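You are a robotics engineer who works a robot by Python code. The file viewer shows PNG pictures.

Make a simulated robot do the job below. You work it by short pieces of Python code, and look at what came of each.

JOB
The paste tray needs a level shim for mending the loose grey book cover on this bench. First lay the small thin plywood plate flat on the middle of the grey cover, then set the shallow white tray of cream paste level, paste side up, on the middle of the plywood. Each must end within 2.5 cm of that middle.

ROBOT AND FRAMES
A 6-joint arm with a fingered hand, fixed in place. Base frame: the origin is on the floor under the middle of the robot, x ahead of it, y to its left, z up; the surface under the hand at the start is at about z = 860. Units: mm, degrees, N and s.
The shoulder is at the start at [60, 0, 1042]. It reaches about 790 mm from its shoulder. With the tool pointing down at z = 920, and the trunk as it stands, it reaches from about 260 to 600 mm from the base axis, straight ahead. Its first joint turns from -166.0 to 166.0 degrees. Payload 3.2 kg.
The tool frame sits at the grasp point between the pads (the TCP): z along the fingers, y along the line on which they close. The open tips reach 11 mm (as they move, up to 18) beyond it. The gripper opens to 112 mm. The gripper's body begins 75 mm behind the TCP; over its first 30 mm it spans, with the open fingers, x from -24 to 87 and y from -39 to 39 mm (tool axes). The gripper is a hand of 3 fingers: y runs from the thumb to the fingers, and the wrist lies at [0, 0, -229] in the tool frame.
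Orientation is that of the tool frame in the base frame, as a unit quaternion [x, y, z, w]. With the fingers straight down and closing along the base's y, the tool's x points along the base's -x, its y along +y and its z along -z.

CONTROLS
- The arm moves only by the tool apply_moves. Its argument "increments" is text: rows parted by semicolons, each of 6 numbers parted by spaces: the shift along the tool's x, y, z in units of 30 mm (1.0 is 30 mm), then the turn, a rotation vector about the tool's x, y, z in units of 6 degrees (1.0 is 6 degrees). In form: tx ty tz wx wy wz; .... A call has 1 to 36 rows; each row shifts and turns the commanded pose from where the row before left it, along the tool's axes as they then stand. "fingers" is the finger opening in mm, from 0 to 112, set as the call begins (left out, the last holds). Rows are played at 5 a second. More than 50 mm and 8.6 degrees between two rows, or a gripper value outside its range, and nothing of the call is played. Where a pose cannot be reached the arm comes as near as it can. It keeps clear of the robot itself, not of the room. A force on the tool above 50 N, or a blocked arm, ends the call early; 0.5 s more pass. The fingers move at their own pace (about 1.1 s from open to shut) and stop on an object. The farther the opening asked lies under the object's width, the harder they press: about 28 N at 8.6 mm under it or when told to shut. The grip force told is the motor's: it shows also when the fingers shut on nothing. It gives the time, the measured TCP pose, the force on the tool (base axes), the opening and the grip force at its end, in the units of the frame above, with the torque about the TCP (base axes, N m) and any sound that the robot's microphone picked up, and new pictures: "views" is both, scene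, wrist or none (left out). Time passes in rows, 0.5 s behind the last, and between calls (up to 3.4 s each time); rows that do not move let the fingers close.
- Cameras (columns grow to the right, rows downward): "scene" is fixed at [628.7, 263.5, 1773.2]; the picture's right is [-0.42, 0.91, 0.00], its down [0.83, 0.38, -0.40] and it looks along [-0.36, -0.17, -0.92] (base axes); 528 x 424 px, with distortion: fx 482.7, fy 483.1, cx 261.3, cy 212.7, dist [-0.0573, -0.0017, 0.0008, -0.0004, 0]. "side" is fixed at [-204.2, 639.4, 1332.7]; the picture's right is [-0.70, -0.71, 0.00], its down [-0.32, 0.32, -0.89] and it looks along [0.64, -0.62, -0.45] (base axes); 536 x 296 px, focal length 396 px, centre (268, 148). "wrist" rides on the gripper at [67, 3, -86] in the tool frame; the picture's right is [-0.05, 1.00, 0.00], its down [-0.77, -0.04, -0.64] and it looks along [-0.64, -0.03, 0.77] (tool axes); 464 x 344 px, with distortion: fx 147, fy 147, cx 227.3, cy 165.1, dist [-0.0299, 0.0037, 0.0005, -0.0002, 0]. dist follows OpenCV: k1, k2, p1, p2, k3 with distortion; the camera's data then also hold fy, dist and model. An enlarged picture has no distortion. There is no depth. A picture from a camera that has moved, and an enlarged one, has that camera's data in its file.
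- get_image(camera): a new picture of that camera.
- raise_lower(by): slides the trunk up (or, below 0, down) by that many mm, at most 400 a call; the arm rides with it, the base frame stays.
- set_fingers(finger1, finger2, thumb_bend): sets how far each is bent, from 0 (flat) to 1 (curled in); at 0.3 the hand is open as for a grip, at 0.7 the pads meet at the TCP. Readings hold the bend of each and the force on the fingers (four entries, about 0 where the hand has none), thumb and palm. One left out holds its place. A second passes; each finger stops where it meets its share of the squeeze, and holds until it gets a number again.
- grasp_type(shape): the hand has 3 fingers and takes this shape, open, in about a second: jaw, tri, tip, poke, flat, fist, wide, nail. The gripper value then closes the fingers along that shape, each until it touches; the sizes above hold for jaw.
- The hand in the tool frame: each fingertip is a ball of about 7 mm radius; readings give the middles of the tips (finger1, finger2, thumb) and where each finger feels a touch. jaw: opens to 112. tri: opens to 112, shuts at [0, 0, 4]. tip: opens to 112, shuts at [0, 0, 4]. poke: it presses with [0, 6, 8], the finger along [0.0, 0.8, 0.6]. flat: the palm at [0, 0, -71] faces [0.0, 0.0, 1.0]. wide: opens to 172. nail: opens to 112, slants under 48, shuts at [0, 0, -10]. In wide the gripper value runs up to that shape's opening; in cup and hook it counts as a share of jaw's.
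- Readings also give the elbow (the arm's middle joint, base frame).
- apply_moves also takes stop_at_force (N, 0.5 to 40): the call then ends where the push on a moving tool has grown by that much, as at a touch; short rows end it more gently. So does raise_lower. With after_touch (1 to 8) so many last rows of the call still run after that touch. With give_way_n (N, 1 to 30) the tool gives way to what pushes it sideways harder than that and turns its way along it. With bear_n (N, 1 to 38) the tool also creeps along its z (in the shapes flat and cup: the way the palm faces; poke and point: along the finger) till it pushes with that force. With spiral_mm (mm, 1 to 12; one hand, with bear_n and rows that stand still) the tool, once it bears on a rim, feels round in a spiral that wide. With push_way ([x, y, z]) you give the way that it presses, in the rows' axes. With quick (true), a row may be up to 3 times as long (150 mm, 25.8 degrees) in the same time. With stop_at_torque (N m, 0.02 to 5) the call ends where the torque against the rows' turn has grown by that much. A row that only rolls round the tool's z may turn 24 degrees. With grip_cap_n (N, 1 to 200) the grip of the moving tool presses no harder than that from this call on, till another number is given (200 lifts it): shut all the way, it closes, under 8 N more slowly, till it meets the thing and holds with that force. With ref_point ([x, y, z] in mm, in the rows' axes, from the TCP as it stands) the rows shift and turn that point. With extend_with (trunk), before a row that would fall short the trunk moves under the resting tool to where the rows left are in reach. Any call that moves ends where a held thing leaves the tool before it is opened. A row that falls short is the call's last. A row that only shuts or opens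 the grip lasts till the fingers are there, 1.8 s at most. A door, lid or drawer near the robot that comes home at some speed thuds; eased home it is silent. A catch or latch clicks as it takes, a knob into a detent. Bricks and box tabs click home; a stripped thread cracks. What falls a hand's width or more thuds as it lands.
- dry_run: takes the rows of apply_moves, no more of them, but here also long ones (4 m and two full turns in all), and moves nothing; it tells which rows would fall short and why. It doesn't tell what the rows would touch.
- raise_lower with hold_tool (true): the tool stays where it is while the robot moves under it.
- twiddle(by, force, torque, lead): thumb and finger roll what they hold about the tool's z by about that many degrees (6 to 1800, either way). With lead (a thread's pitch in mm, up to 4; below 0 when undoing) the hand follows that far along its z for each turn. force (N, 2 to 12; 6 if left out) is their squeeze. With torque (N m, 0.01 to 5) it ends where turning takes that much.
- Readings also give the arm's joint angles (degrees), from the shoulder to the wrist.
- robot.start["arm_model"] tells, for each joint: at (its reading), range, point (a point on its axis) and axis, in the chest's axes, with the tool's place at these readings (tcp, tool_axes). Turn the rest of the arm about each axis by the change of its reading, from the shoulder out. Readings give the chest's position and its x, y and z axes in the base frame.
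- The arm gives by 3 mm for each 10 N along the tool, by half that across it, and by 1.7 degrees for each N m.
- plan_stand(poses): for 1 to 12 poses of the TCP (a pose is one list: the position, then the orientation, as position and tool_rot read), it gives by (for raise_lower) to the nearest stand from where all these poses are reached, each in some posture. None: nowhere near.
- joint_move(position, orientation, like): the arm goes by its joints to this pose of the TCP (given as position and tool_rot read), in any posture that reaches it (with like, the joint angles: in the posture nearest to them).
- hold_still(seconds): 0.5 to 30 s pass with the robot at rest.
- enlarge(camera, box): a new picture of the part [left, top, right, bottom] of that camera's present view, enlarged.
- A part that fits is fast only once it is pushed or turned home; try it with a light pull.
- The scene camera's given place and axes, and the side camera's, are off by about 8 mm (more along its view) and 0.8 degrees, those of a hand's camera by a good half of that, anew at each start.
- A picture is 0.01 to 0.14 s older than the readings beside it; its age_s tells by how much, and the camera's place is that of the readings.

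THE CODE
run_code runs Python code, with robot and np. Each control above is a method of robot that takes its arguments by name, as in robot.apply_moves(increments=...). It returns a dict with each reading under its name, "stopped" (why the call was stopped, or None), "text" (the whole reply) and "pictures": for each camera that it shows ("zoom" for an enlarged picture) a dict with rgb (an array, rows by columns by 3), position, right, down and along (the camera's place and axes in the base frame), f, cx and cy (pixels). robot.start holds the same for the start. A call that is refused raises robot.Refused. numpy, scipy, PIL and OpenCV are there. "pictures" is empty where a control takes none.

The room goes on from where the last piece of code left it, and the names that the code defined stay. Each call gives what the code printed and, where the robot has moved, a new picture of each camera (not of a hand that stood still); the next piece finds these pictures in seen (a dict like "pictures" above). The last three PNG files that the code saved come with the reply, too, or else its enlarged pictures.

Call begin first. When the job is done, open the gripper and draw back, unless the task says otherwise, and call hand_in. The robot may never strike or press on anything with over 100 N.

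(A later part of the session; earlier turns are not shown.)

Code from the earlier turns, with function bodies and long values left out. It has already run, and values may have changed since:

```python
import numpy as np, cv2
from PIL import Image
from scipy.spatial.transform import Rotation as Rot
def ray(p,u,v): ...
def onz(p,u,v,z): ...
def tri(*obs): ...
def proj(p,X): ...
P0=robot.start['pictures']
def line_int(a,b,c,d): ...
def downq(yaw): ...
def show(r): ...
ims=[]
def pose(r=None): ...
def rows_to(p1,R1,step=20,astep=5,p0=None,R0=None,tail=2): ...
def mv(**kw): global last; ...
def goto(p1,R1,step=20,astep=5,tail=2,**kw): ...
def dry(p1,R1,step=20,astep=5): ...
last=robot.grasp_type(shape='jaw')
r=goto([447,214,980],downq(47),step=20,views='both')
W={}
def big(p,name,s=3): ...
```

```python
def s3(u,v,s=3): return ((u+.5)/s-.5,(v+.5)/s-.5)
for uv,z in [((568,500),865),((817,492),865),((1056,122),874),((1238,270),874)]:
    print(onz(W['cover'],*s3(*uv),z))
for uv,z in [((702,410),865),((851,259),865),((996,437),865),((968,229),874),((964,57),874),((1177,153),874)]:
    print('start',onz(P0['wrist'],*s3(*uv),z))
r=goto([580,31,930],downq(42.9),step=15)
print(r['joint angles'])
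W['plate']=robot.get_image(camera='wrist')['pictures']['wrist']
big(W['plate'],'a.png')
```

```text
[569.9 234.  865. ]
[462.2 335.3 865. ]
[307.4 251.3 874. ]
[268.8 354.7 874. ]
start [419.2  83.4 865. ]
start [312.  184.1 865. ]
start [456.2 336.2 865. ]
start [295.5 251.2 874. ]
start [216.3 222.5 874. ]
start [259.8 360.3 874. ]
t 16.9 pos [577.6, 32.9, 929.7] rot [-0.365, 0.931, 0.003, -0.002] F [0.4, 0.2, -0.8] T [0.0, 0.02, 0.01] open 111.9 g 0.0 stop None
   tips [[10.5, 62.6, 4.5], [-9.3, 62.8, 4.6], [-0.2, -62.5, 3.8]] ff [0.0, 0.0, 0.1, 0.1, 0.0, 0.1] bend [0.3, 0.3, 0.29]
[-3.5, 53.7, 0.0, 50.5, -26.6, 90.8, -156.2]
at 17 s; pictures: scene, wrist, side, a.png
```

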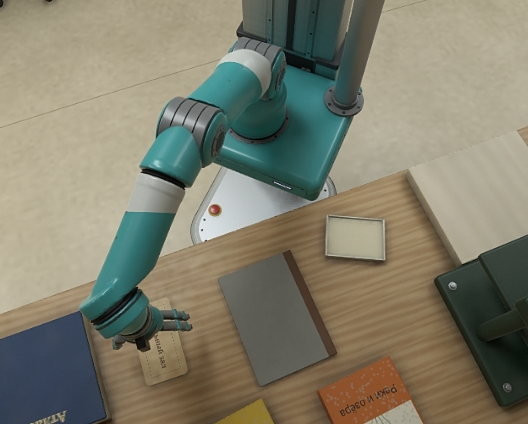

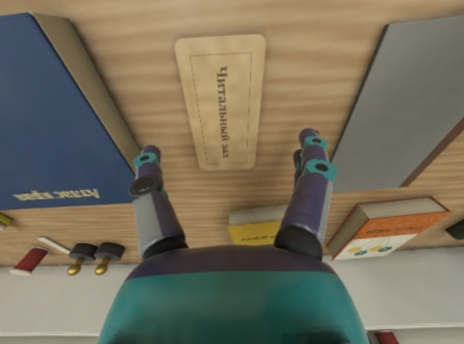

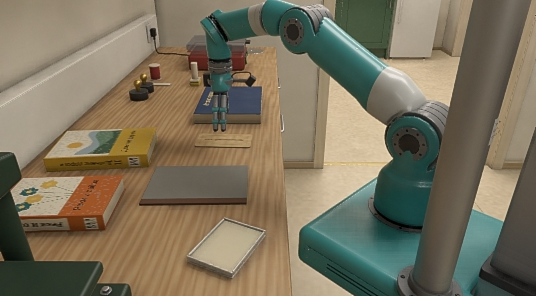

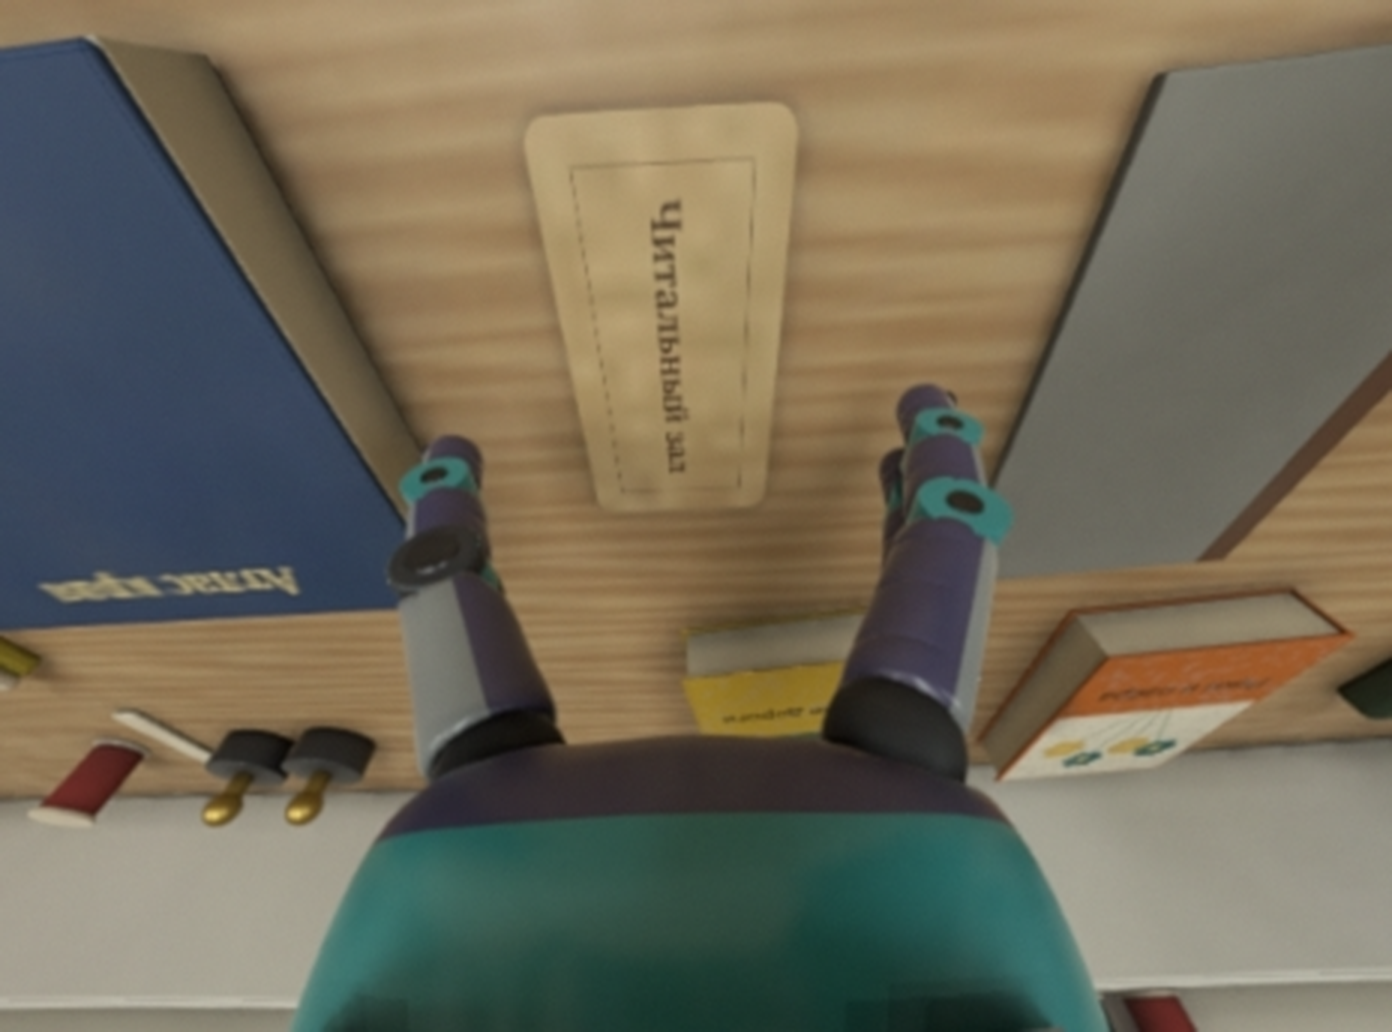

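```python
p=W['plate']
for z in (861,864):
    q=np.array([onz(p,*s3(*uv),z) for uv in [(571,168),(755,158),(741,489),(621,491)]]);print(q,q.mean(0),[np.linalg.norm(q[i]-q[(i+1)%4]).round(1) for i in range(4)])
    print(np.degrees(np.arctan2(*(q[2]+q[3]-q[0]-q[1])[[1,0]])))
pp,RR=pose()
tips=[pp+RR.apply(t) for t in last['fingertips']]
print([ (proj(p,t)+.5)*3-.5 for t in tips])
zs=robot.enlarge(camera='side',box=[180,105,270,155])['pictures']['zoom']
zc=robot.enlarge(camera='scene',box=[100,290,210,390])['pictures']['zoom']
zw=robot.enlarge(camera='wrist',box=[120,100,340,200])['pictures']['zoom']
def mark(z,pts,name,rad=7,s=2):
    im=cv2.resize(z['rgb'],None,fx=s,fy=s,interpolation=cv2.INTER_CUBIC)
    for t in pts:
        uv=(proj(z,t)+.5)*s-.5; d=(np.array(t)-z['position'])@z['along']
        cv2.circle(im,tuple(int(round(x)) for x in uv),max(2,int(round(rad*z['f']/d*s))),(255,0,0),1)
    Image.fromarray(im).save(name)
mark(zs,tips,'a.png');mark(zc,tips,'b.png');mark(zw,tips,'c.png')
```

```text
[[550.3 -31.  861. ]
 [514.8   7.7 861. ]
 [602.8  89.4 861. ]
 [638.3  48.5 861. ]] [576.6  28.6 861. ] [np.float64(52.5), np.float64(120.0), np.float64(54.2), np.float64(118.6)]
42.467441447185784
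[[549.8 -30.6 864. ]
 [515.    7.3 864. ]
 [601.3  87.4 864. ]
 [636.2  47.3 864. ]] [575.6  27.9 864. ] [np.float64(51.5), np.float64(117.7), np.float64(53.1), np.float64(116.3)]
42.46744144718581
[array([938.9, 431.1]), array([916.2, 494.3]), array([444.9, 486.8])]
at 17 s; pictures: a.png, b.png, c.png
```

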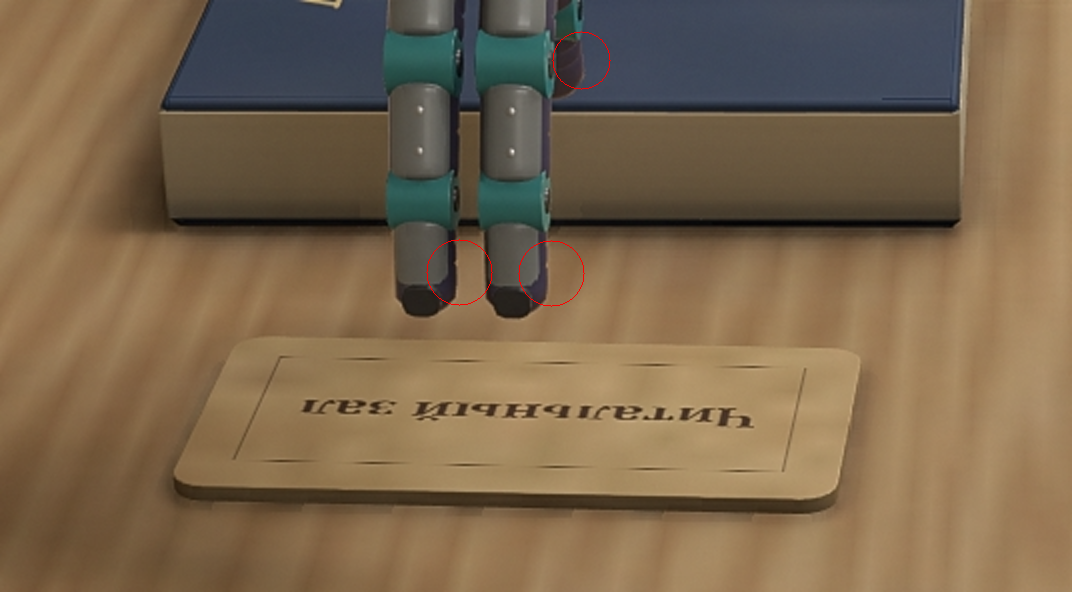

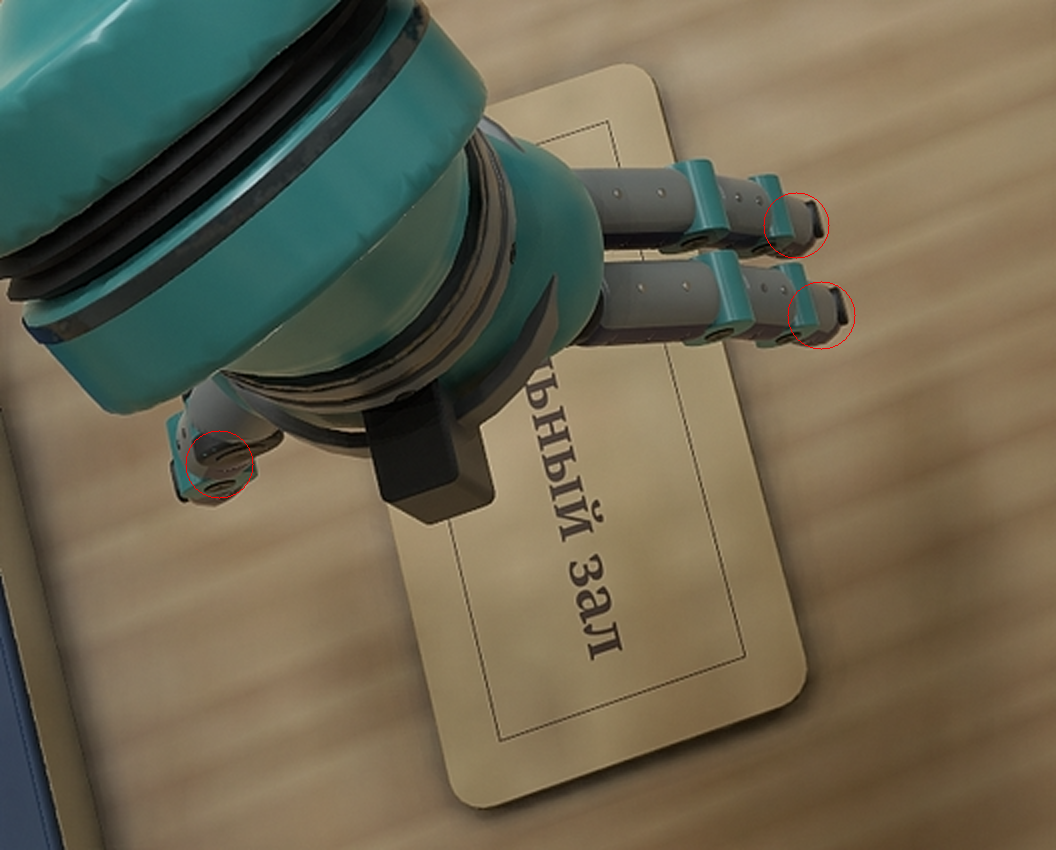

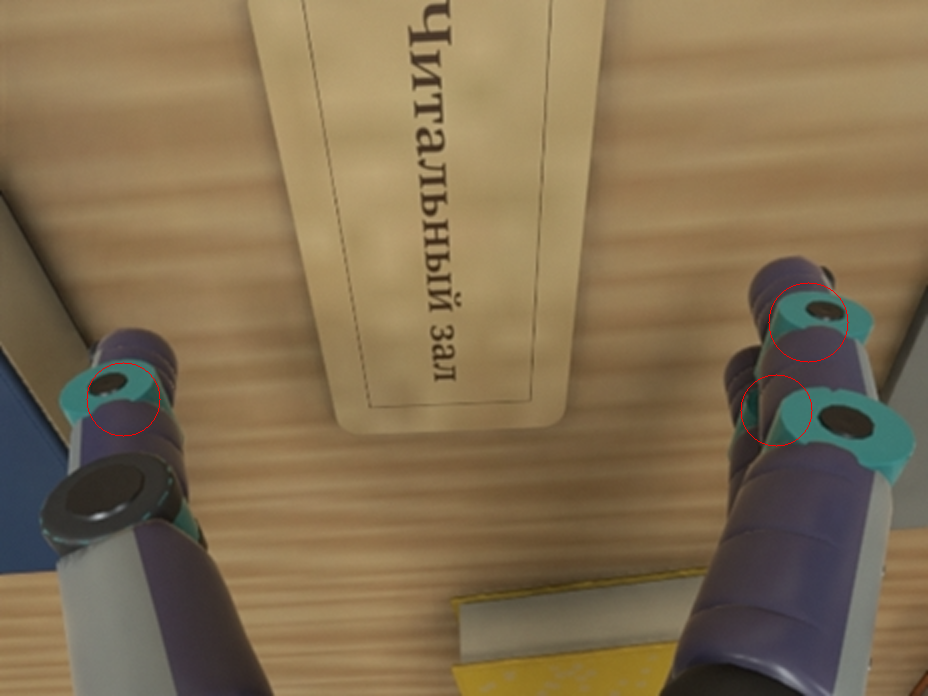

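```python
cmd=[np.array([578.2,32.9,930.7]),downq(42.9)]
def go(p1,R1=None,step=20,astep=5,tail=2,**kw):
    # from the tracked commanded pose
    R1=R1 if R1 is not None else cmd[1]
    rows=rows_to(p1,R1,step,astep,p0=cmd[0],R0=cmd[1],tail=tail)
    assert len(rows)<=36,len(rows)
    r=mv(increments=';'.join(rows),**kw)
    if r['stopped']: cmd[0],cmd[1]=pose()
    else: cmd[0],cmd[1]=np.array(p1,float),R1
    return r
r=go([581,30.8,885],step=10,fingers=94)
r=go([581,30.8,864],step=1.5,stop_at_force=3,tail=0)
print(r['text'])
zs=robot.enlarge(camera='side',box=[180,115,270,160])['pictures']['zoom']
zw=robot.enlarge(camera='wrist',box=[120,80,340,220])['pictures']['zoom']
```

```text
t 18.4 pos [579.2, 32.5, 883.7] rot [-0.364, 0.931, 0.002, -0.001] F [0.0, -0.6, 1.0] T [-0.05, 0.0, 0.01] open 92.1 g 0.0 stop None
   tips [[10.3, 53.2, 4.3], [-9.5, 53.0, 3.9], [-0.1, -53.7, 2.9]] ff [0.1, 0.0, 0.1, 0.0, 0.0, 0.0] bend [0.37, 0.37, 0.37]
t 20.6 pos [579.4, 30.9, 874.1] rot [-0.366, 0.931, 0.002, -0.003] F [0.1, -0.4, 1.7] T [0.06, 0.02, 0.04] open 93.2 g 0.1 stop stopped in row 9: the force on the tool changed by as much as was asked; the commanded pose now lies on the row's line, as far along as the tool got
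   tips [[9.4, 53.4, 5.3], [-9.7, 54.4, 4.6], [0.5, -55.1, 3.2]] ff [0.3, 0.6, 0.2, 0.0, 0.0, 0.0] bend [0.36, 0.36, 0.37]
time: 20.6
position: [579.4, 30.9, 874.1]
tool_rot: [-0.366, 0.931, 0.002, -0.003]
wrist_force: [0.1, -0.4, 1.7]
wrist_torque: [0.06, 0.02, 0.04]
opening: 93.2
grasp_force: 0.1
shape: jaw
bend: [0.36, 0.36, 0.37]
finger forces: [0.3, 0.6, 0.2, 0.0, 0.0, 0.0]
fingertips: [[9.4, 53.4, 5.3], [-9.7, 54.4, 4.6], [0.5, -55.1, 3.2]]
touch: [[8.9, 56.1, 11.1], [-10.1, 56.1, 10.6], -]
joint angles: [-3.3, 57.6, 0.0, 54.9, -22.5, 80.2, -152.4]
elbow: [328.7, 14.0, 1173.6]
joints allow a turn about the tool's z of: [320.0, -20.0]
trunk travel left (down, up): [-525.0, 65.0]
chest position: [0.1, -0.5, 1042.7]
chest axes: [[1.0, 0.0, 0.0001], [0.0, 1.0, 0.0], [-0.0001, 0.0, 1.0]]
stopped in row 9: the force on the tool changed by as much as was asked; the commanded pose now lies on the row's line, as far along as the tool got
at 21 s; pictures: scene, wrist, side, 042_zoom.png, 043_zoom.png
```

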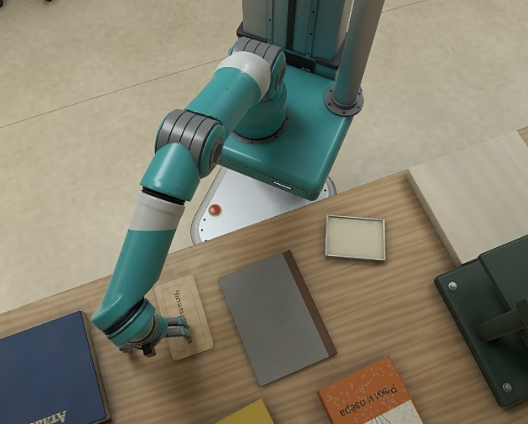

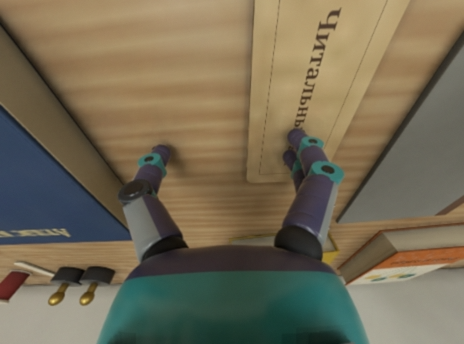

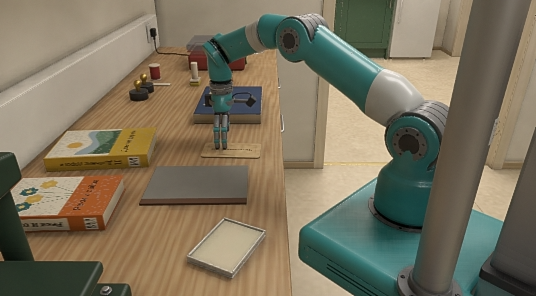

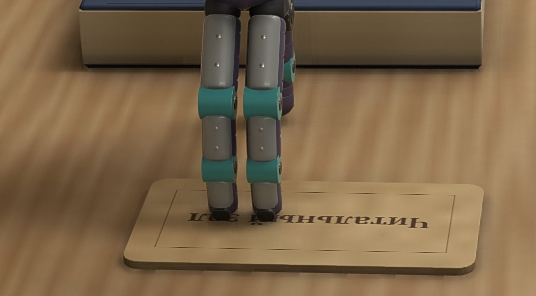

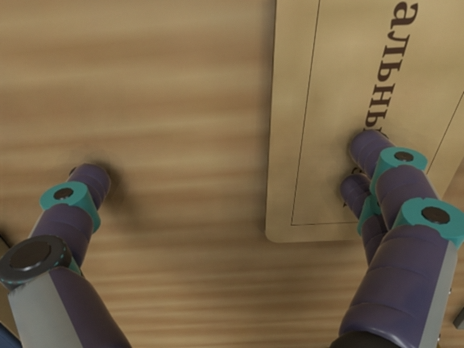

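```python
r=go(cmd[0]+[0,0,12],step=4,tail=0)
r=go([560,-10,960],step=15)
a=robot.enlarge(camera='scene',box=[135,262,235,375])['pictures']['zoom']
r=robot.hold_still(seconds=3)
b=robot.enlarge(camera='scene',box=[135,262,235,375])['pictures']['zoom']
W['plate2']=robot.get_image(camera='wrist')['pictures']['wrist']
big(W['plate2'],'c.png');big(a,'a.png',2);big(b,'b.png',2)
```

```text
t 21.5 pos [579.5, 30.9, 886.5] rot [-0.365, 0.931, 0.002, -0.002] F [-0.4, 0.9, 0.5] T [0.0, 0.02, -0.01] open 93.2 g 0.1 stop None
   tips [[9.4, 53.4, 5.3], [-9.7, 54.4, 4.6], [0.5, -55.1, 3.2]] ff [0.0, 0.1, 0.1, 0.0, 0.0, 0.0] bend [0.37, 0.37, 0.37]
t 23.2 pos [562.5, -9.5, 961.5] rot [-0.365, 0.931, 0.002, -0.002] F [0.7, -0.4, 0.3] T [-0.03, 0.03, 0.02] open 93.2 g 0.1 stop None
   tips [[9.4, 53.4, 5.3], [-9.7, 54.4, 4.6], [0.5, -55.1, 3.2]] ff [0.0, 0.0, 0.1, 0.0, 0.1, 0.1] bend [0.37, 0.37, 0.37]
at 26 s; pictures: scene, wrist, side, c.png, a.png, b.png
```

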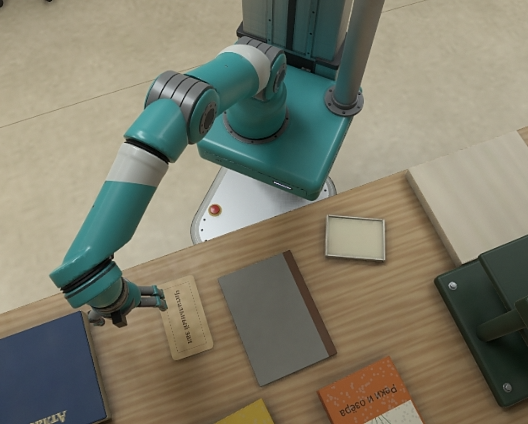

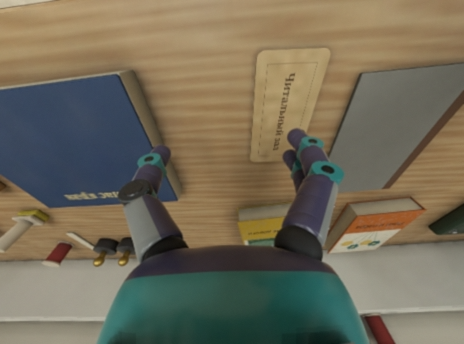

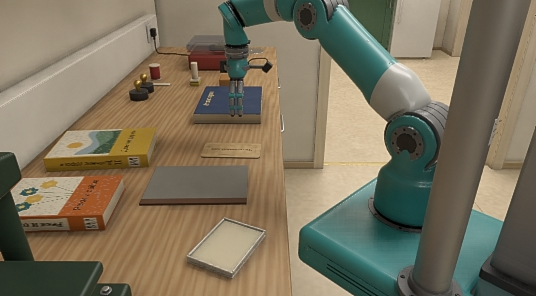

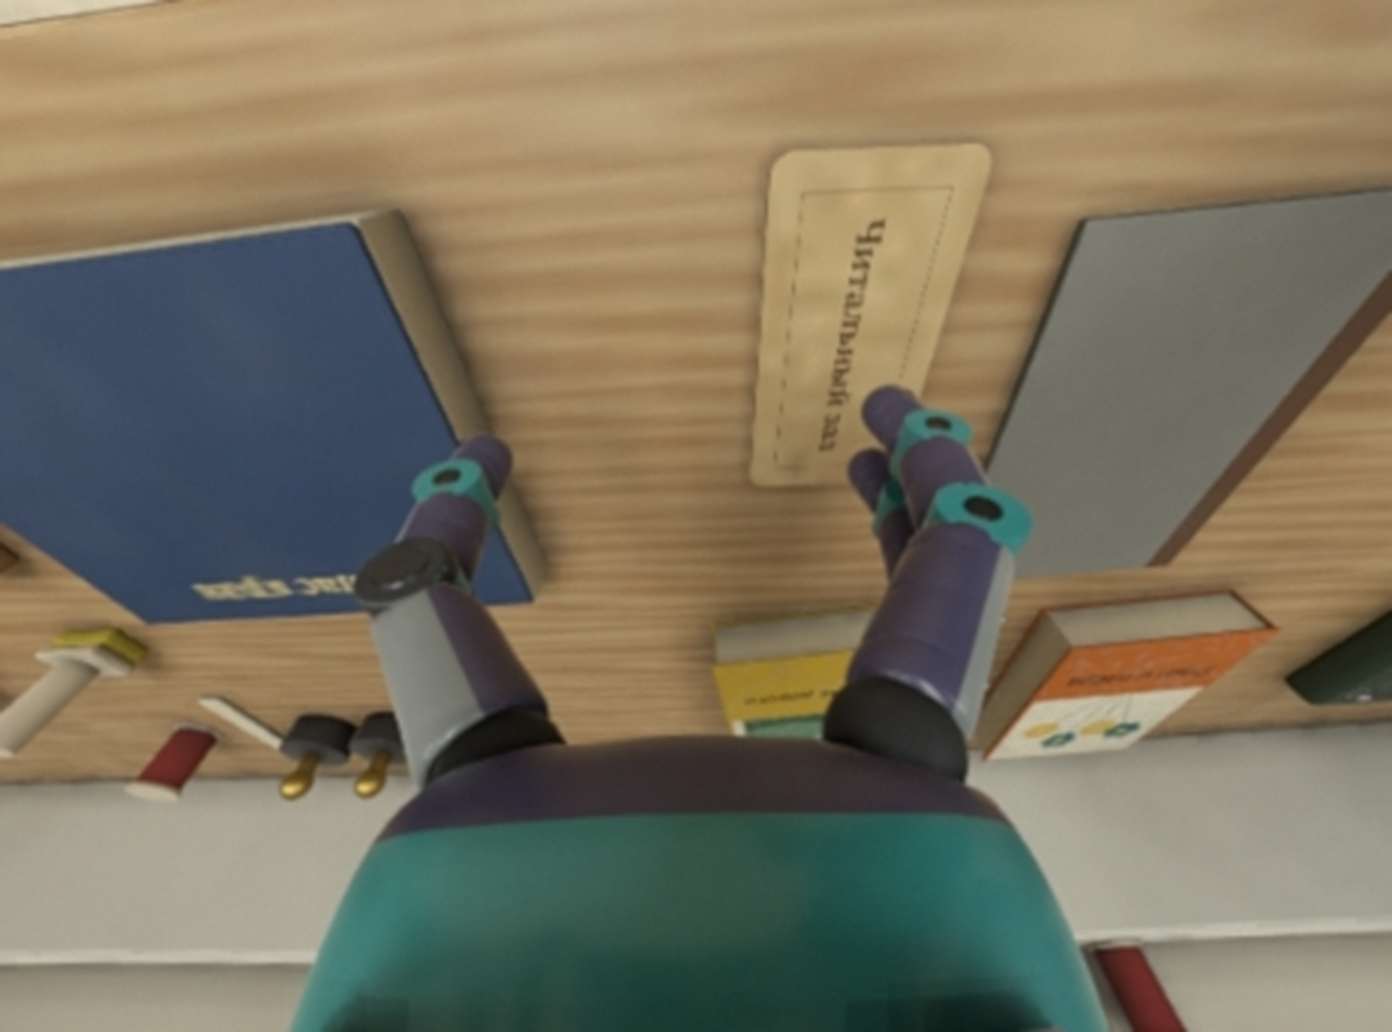

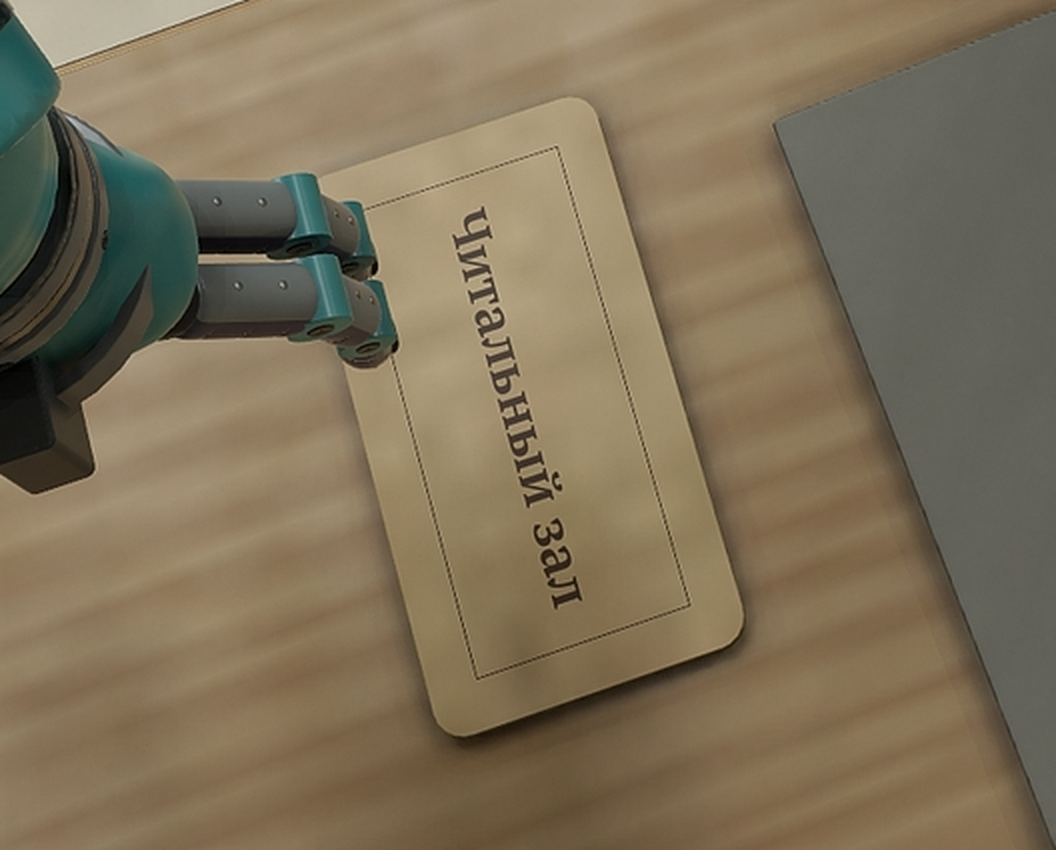

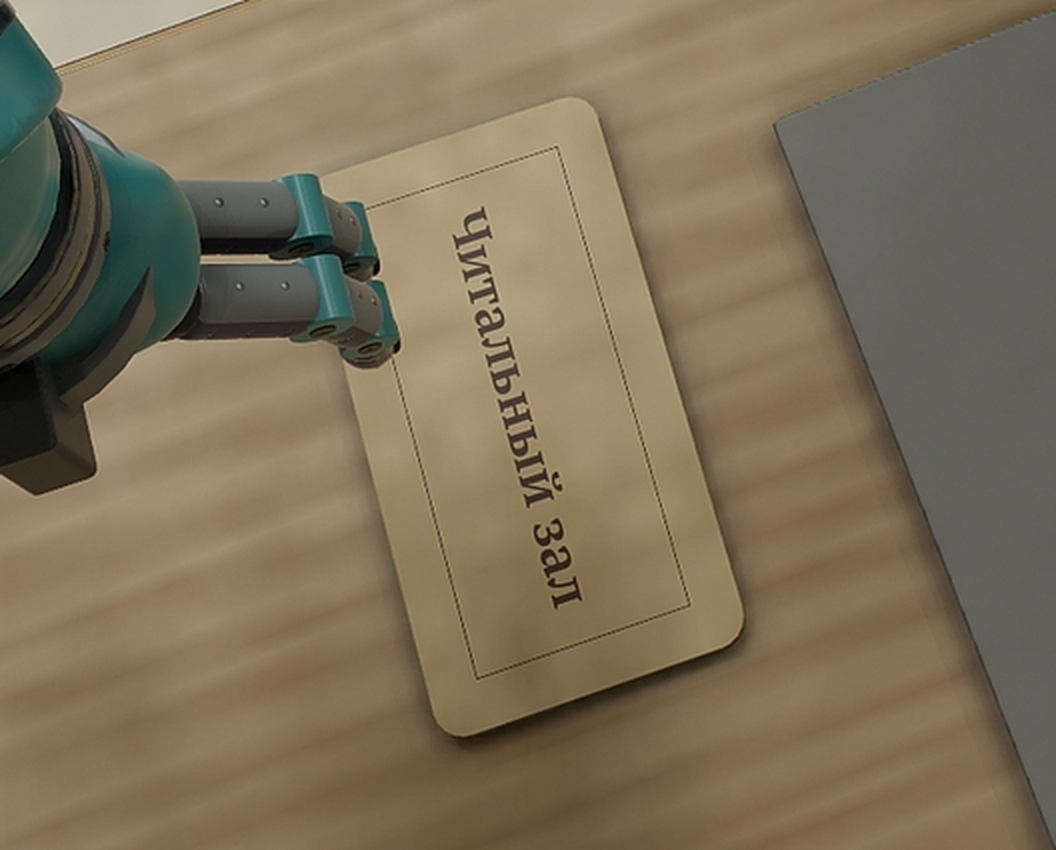

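```python
q=np.array([onz(b,*s3(*uv,2),862.5) for uv in [(558,147),(690,605),(477,679)]]);print(q)
pc=(q[0]+q[2])/2; ang=np.degrees(np.arctan2(*(q[1]-q[0])[[1,0]]));print(pc,ang)
def rel(p1,R1,**kw):
    # step from the measured pose (adds the measured error to the commanded pose)
    return goto(p1,R1,**kw)
Rp=downq(ang)
r=rel([pc[0],pc[1],895],Rp,step=12)
r=rel([pc[0],pc[1],882],Rp,step=5)
zs=robot.enlarge(camera='side',box=[185,120,275,170])['pictures']['zoom']
zw=robot.enlarge(camera='wrist',box=[120,80,340,220])['pictures']['zoom']
zc=robot.enlarge(camera='scene',box=[135,262,235,375])['pictures']['zoom']
```

```text
[[457.7  29.2 862.5]
 [547.  114.1 862.5]
 [584.7  74.7 862.5]]
[521.2  52.  862.5] 43.548297529661816
t 28.6 pos [519.0, 52.3, 895.3] rot [-0.374, 0.928, 0.002, 0.005] F [-0.7, 0.2, -0.1] T [-0.02, -0.02, 0.01] open 93.2 g 0.1 stop None
   tips [[9.4, 53.4, 5.3], [-9.7, 54.4, 4.6], [0.5, -55.1, 3.2]] ff [0.0, 0.0, 0.0, 0.0, 0.1, 0.0] bend [0.37, 0.37, 0.37]
t 29.7 pos [522.5, 51.4, 880.7] rot [-0.369, 0.929, -0.003, -0.002] F [-0.7, -0.3, 0.2] T [-0.02, -0.01, 0.01] open 93.2 g 0.1 stop None
   tips [[9.4, 53.4, 5.3], [-9.7, 54.4, 4.6], [0.5, -55.1, 3.2]] ff [0.0, 0.0, 0.0, 0.0, 0.0, 0.0] bend [0.37, 0.37, 0.37]
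at 30 s; pictures: scene, wrist, side, 054_zoom.png, 055_zoom.png, 056_zoom.png
```

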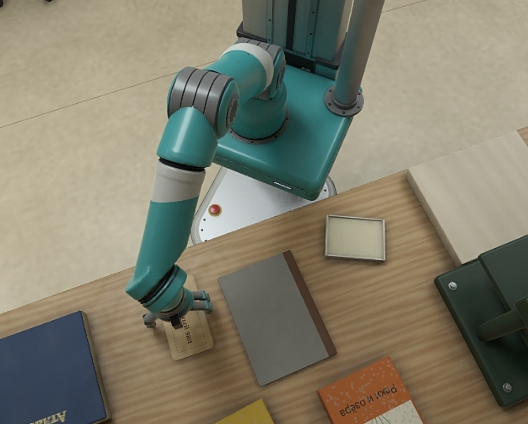

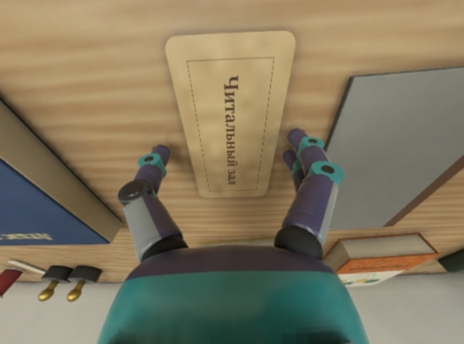

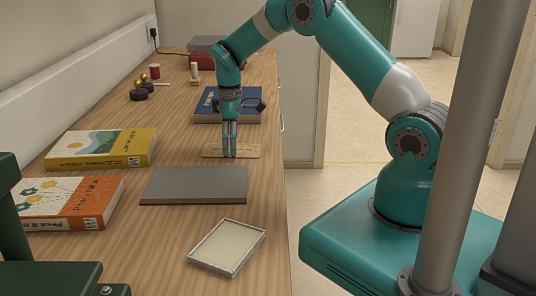

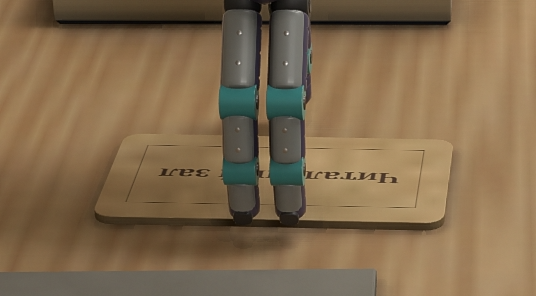

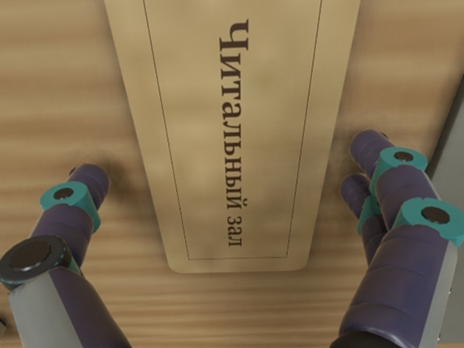

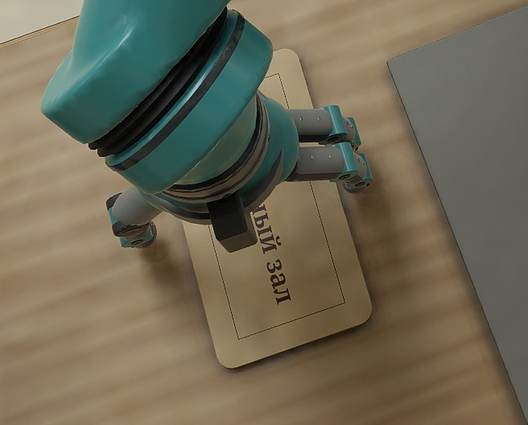

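```python
def tipsw(r=None):
    pp,RR=pose(r); return np.array([pp+RR.apply(t) for t in (r or last)['fingertips']])
print(tipsw())
r=mv(increments='0 0 0 0 0 0;0 0 0 0 0 0',fingers=86)
print(tipsw())
t=tipsw(); dz=t[2,2]-t[:2,2].mean(); th=-np.degrees(dz/100);print(dz,th)
r=mv(increments=f'0 0 0.1 {th/6:.3f} 0 0;0 0 0 0 0 0')
print(tipsw())
r=mv(increments=';'.join(['0 0 0.033 0 0 0']*12),stop_at_force=4)
print(r['text']);print(tipsw())
zs=robot.enlarge(camera='side',box=[200,135,260,168])['pictures']['zoom']
zw=robot.enlarge(camera='wrist',box=[140,100,320,200])['pictures']['zoom']
```

```text
[[479.   83.8 875.2]
 [492.2  97.6 875.8]
 [559.9  11.  877.7]]
t 30.9 pos [522.5, 51.5, 880.6] rot [-0.369, 0.929, -0.003, -0.002] F [0.0, -0.4, 0.3] T [0.02, 0.01, -0.02] open 83.4 g 0.1 stop None
   tips [[9.9, 49.3, 5.2], [-9.7, 49.0, 4.9], [-0.1, -50.4, 3.5]] ff [0.1, 0.0, 0.0, 0.0, 0.1, 0.1] bend [0.4, 0.4, 0.41]
[[481.5  80.5 875.3]
 [495.9  93.8 875.4]
 [557.1  14.9 877.3]]
1.9570491335698534 -1.1213065565328713
t 31.4 pos [521.5, 50.6, 877.0] rot [-0.369, 0.929, 0.006, -0.007] F [0.4, 0.3, -1.0] T [0.03, 0.0, 0.01] open 83.3 g 0.0 stop None
   tips [[9.7, 50.0, 4.6], [-10.6, 51.1, 3.8], [0.4, -50.4, 3.1]] ff [0.0, 0.0, 0.1, 0.1, 0.0, 0.0] bend [0.39, 0.39, 0.41]
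[[480.1  80.3 873.3]
 [494.1  95.1 873.9]
 [555.7  13.7 873.1]]
t 34.0 pos [522.1, 50.9, 870.1] rot [-0.369, 0.929, 0.004, -0.005] F [0.5, 0.2, 0.5] T [-0.02, -0.06, -0.02] open 82.8 g 0.1 stop stopped in row 10: the force on the tool changed by as much as was asked; the commanded pose now lies on the row's line, as far along as the tool got
   tips [[9.7, 50.0, 4.6], [-10.6, 51.1, 3.8], [-0.7, -50.5, 3.6]] ff [0.0, 0.0, 0.0, 0.0, 0.9, 0.0] bend [0.39, 0.39, 0.41]
time: 34.0
position: [522.1, 50.9, 870.1]
tool_rot: [-0.369, 0.929, 0.004, -0.005]
wrist_force: [0.5, 0.2, 0.5]
wrist_torque: [-0.02, -0.06, -0.02]
opening: 82.8
grasp_force: 0.1
shape: jaw
bend: [0.39, 0.39, 0.41]
finger forces: [0.0, 0.0, 0.0, 0.0, 0.9, 0.0]
fingertips: [[9.7, 50.0, 4.6], [-10.6, 51.1, 3.8], [-0.7, -50.5, 3.6]]
touch: [-, -, [-1.4, -54.3, 9.6]]
joint angles: [-6.2, 45.7, 0.0, 79.9, -17.2, 64.6, -144.9]
elbow: [294.9, 25.9, 1224.0]
joints allow a turn about the tool's z of: [310.0, -20.0]
trunk travel left (down, up): [-525.0, 65.0]
chest position: [0.1, -0.5, 1042.7]
chest axes: [[1.0, 0.0, 0.0001], [0.0, 1.0, -0.0001], [-0.0001, 0.0001, 1.0]]
stopped in row 10: the force on the tool changed by as much as was asked; the commanded pose now lies on the row's line, as far along as the tool got
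[[480.7  80.6 866.1]
 [494.7  95.4 866.8]
 [557.2  14.7 865.9]]
at 34 s; pictures: scene, wrist, side, 061_zoom.png, 062_zoom.png
```

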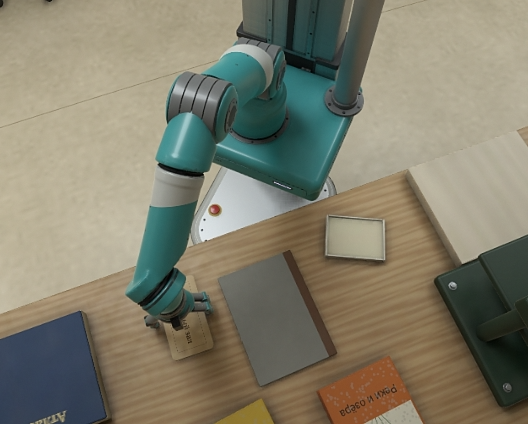

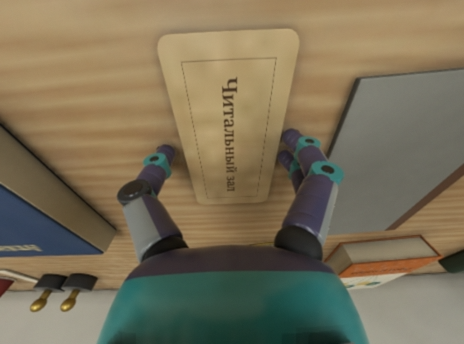

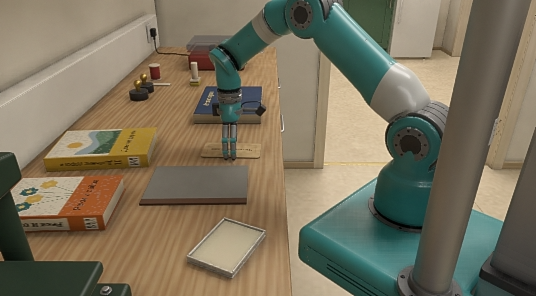

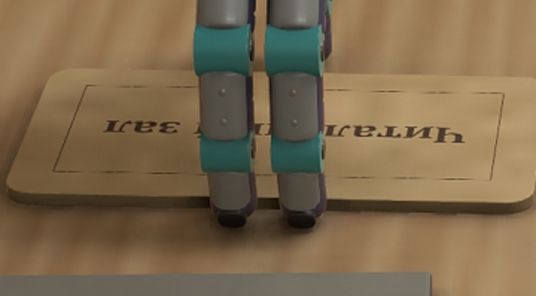

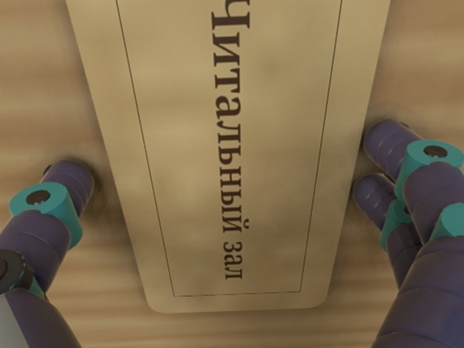

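```python
r=mv(increments=';'.join(['0 0 0 0 0 0']*5),bear_n=3)
print(tipsw())
r=mv(increments=';'.join(['0 0 0 0 0 0']*10),fingers=60,grip_cap_n=6,bear_n=3)
print(r['text']);print(tipsw())
zs=robot.enlarge(camera='side',box=[198,135,266,170])['pictures']['zoom']
zw=robot.enlarge(camera='wrist',box=[140,100,320,200])['pictures']['zoom']
```

```text
t 35.2 pos [522.2, 50.7, 870.0] rot [-0.369, 0.929, 0.003, -0.005] F [-0.5, 0.9, 3.1] T [-0.1, -0.12, 0.02] open 85.8 g 0.0 stop None
   tips [[9.7, 50.0, 4.6], [-10.6, 51.1, 3.8], [-0.2, -51.1, 3.3]] ff [0.0, 0.0, 0.0, 0.0, 2.9, 0.0] bend [0.39, 0.39, 0.39]
[[480.8  80.4 865.9]
 [494.8  95.2 866.6]
 [557.4  13.7 866.2]]
t 37.7 pos [522.1, 50.8, 875.1] rot [-0.369, 0.93, 0.006, -0.006] F [-1.0, 1.2, 3.5] T [-0.09, -0.09, 0.0] open 60.6 g 1.0 stop None
   tips [[9.7, 34.7, 4.0], [-10.3, 34.8, 4.0], [0.3, -39.8, 4.2]] ff [0.8, 1.4, 0.1, 0.1, 3.3, 0.1] bend [0.5, 0.5, 0.47]
time: 37.7
position: [522.1, 50.8, 875.1]
tool_rot: [-0.369, 0.93, 0.006, -0.006]
wrist_force: [-1.0, 1.2, 3.5]
mean force: [-0.27, 0.31, 4.7]
wrist_torque: [-0.09, -0.09, 0.0]
opening: 60.6
grasp_force: 1.0
shape: jaw
bend: [0.5, 0.5, 0.47]
finger forces: [0.8, 1.4, 0.1, 0.1, 3.3, 0.1]
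fingertips: [[9.7, 34.7, 4.0], [-10.3, 34.8, 4.0], [0.3, -39.8, 4.2]]
touch: [[7.4, 35.6, 11.3], [-10.8, 36.4, 10.4], [-0.2, -39.8, 9.9]]
joint angles: [-6.1, 45.4, 0.0, 79.8, -17.3, 65.2, -145.2]
elbow: [292.2, 25.1, 1225.0]
joints allow a turn about the tool's z of: [310.0, -20.0]
trunk travel left (down, up): [-525.0, 65.0]
chest position: [-0.2, -0.4, 1042.8]
chest axes: [[1.0, 0.0001, 0.0004], [-0.0001, 1.0, -0.0002], [-0.0004, 0.0002, 1.0]]
[[491.2  69.4 871.7]
 [505.7  83.2 871.6]
 [549.1  21.7 870.3]]
at 38 s; pictures: scene, wrist, side, 066_zoom.png, 067_zoom.png
```

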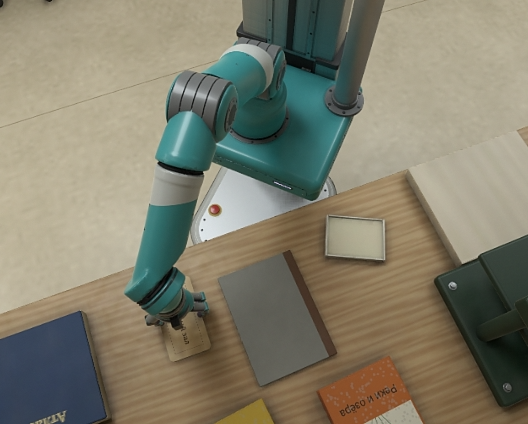

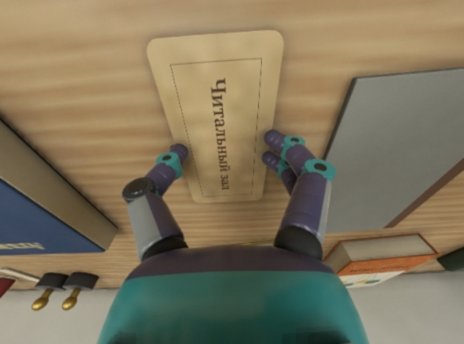

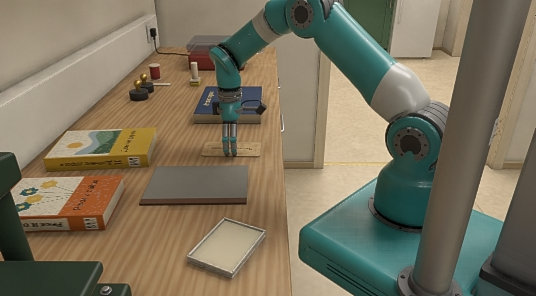

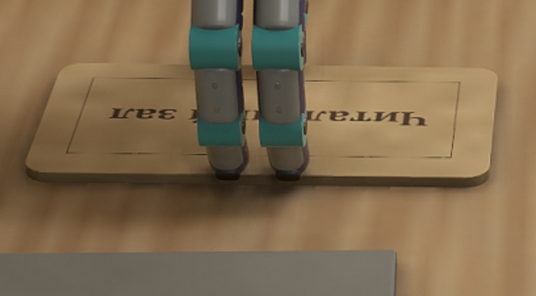

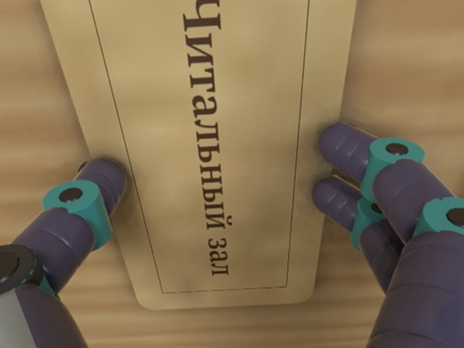

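```python
r=mv(increments='0 0 -0.3 0 0 0;0 0 -0.4 0 0 0;0 0 -0.4 0 0 0;0 0 0 0 0 0')
ims=[]
for sh in ('jaw','tip','tri','nail'):
    last=robot.grasp_type(shape=sh)
    r=mv(increments='0 0 0 0 0 0;0 0 0 0 0 0;0 0 0 0 0 0',fingers=79,grip_cap_n=200)
    z=robot.enlarge(camera='wrist',box=[110,110,350,260])['pictures']['zoom']
    ims.append(z['rgb'])
Image.fromarray(np.vstack([np.hstack(ims[:2]),np.hstack(ims[2:])])).resize((1392,1044),Image.LANCZOS).save('a.png')
```

```text
t 38.7 pos [520.2, 50.0, 883.1] rot [-0.37, 0.929, 0.006, -0.007] F [-0.8, -0.5, 0.1] T [0.0, -0.01, 0.01] open 59.4 g 0.1 stop stopped in row 3: the held thing left the tool; the commanded pose is now the measured one
   tips [[9.9, 35.9, 3.9], [-10.1, 37.5, 3.5], [-0.4, -38.8, 3.1]] ff [0.0, 0.0, 0.0, 0.0, 0.2, 0.1] bend [0.49, 0.49, 0.49]
t 41.4 pos [519.9, 50.2, 883.4] rot [-0.37, 0.929, 0.006, -0.006] F [0.4, -0.1, -0.3] T [-0.05, -0.01, -0.01] open 80.3 g 0.1 stop None
   tips [[9.6, 46.2, 5.5], [-9.5, 46.1, 5.2], [-0.4, -47.2, 3.9]] ff [0.0, 0.0, 0.0, 0.0, 0.0, 0.0] bend [0.42, 0.42, 0.42]
t 44.0 pos [519.9, 50.3, 883.4] rot [-0.37, 0.929, 0.006, -0.006] F [-0.2, -0.3, 1.0] T [-0.01, 0.03, 0.01] open 75.6 g 0.0 stop None
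   tips [[10.3, 45.3, 4.8], [-10.2, 46.3, 4.2], [0.5, -46.5, 3.4]] ff [0.0, 0.1, 0.0, 0.0, 0.0, 0.0] bend [0.42, 0.42, 0.43]
t 46.8 pos [519.9, 50.3, 883.4] rot [-0.37, 0.929, 0.006, -0.006] F [0.5, 0.5, 0.0] T [-0.01, -0.05, 0.01] open 77.0 g 0.1 stop None
   tips [[10.4, 45.6, 4.2], [-10.1, 46.6, 3.7], [0.7, -46.6, 2.4]] ff [0.0, 0.0, 0.0, 0.0, 0.0, 0.0] bend [0.42, 0.42, 0.43]
t 49.3 pos [519.9, 50.3, 883.4] rot [-0.37, 0.929, 0.006, -0.006] F [0.2, 0.7, -0.2] T [0.0, 0.0, 0.02] open 75.9 g 0.0 stop None
   tips [[9.6, 45.8, 4.6], [-10.5, 45.0, 4.9], [-0.3, -47.5, 4.1]] ff [0.1, 0.1, 0.1, 0.0, 0.0, 0.0] bend [0.42, 0.42, 0.44]
at 49 s; pictures: scene, wrist, side, a.png
```

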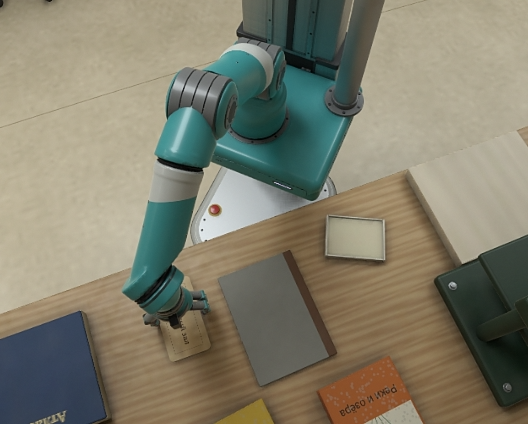

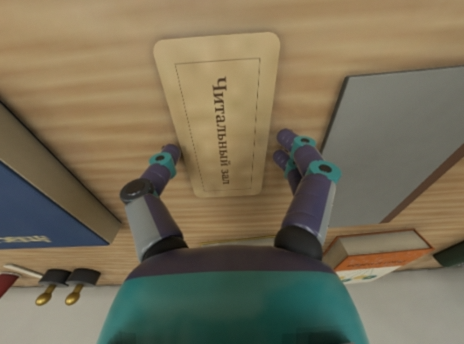

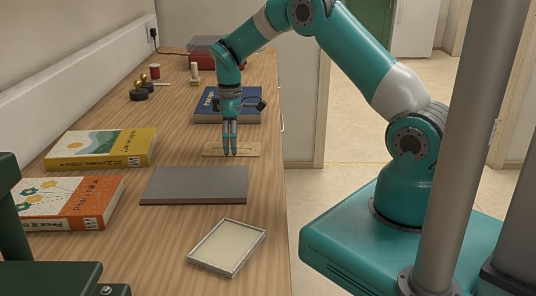

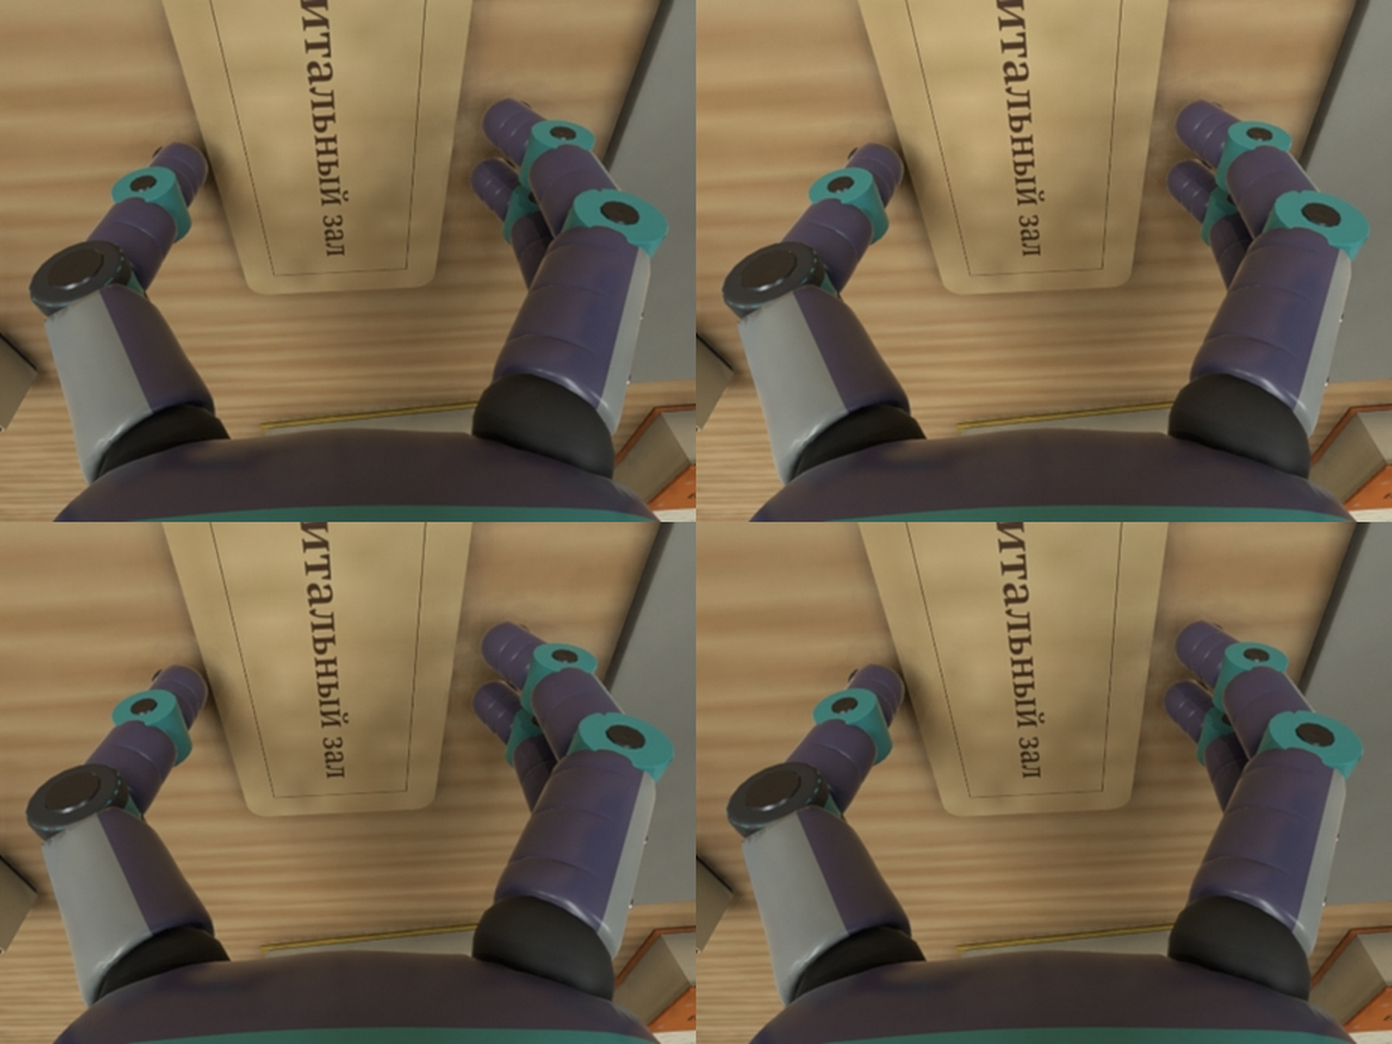

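```python
last=robot.grasp_type(shape='jaw')
r=mv(increments='0 0 0 0 0 0;0 0 0 0 0 0;0 0 0 0 0 0',fingers=88)
zc=robot.enlarge(camera='scene',box=[150,290,230,370])['pictures']['zoom']
zw=robot.enlarge(camera='wrist',box=[110,20,350,220])['pictures']['zoom']
big(zc,'a.png',2);big(zw,'b.png',3)
```

```text
t 51.8 pos [519.9, 50.3, 883.4] rot [-0.37, 0.929, 0.006, -0.006] F [0.2, 0.0, -1.0] T [0.0, 0.0, 0.04] open 82.9 g 0.0 stop None
   tips [[9.8, 49.9, 4.8], [-10.2, 50.0, 5.6], [0.2, -51.0, 3.8]] ff [0.0, 0.0, 0.0, 0.1, 0.1, 0.0] bend [0.39, 0.4, 0.43]
at 52 s; pictures: scene, wrist, side, a.png, b.png
```

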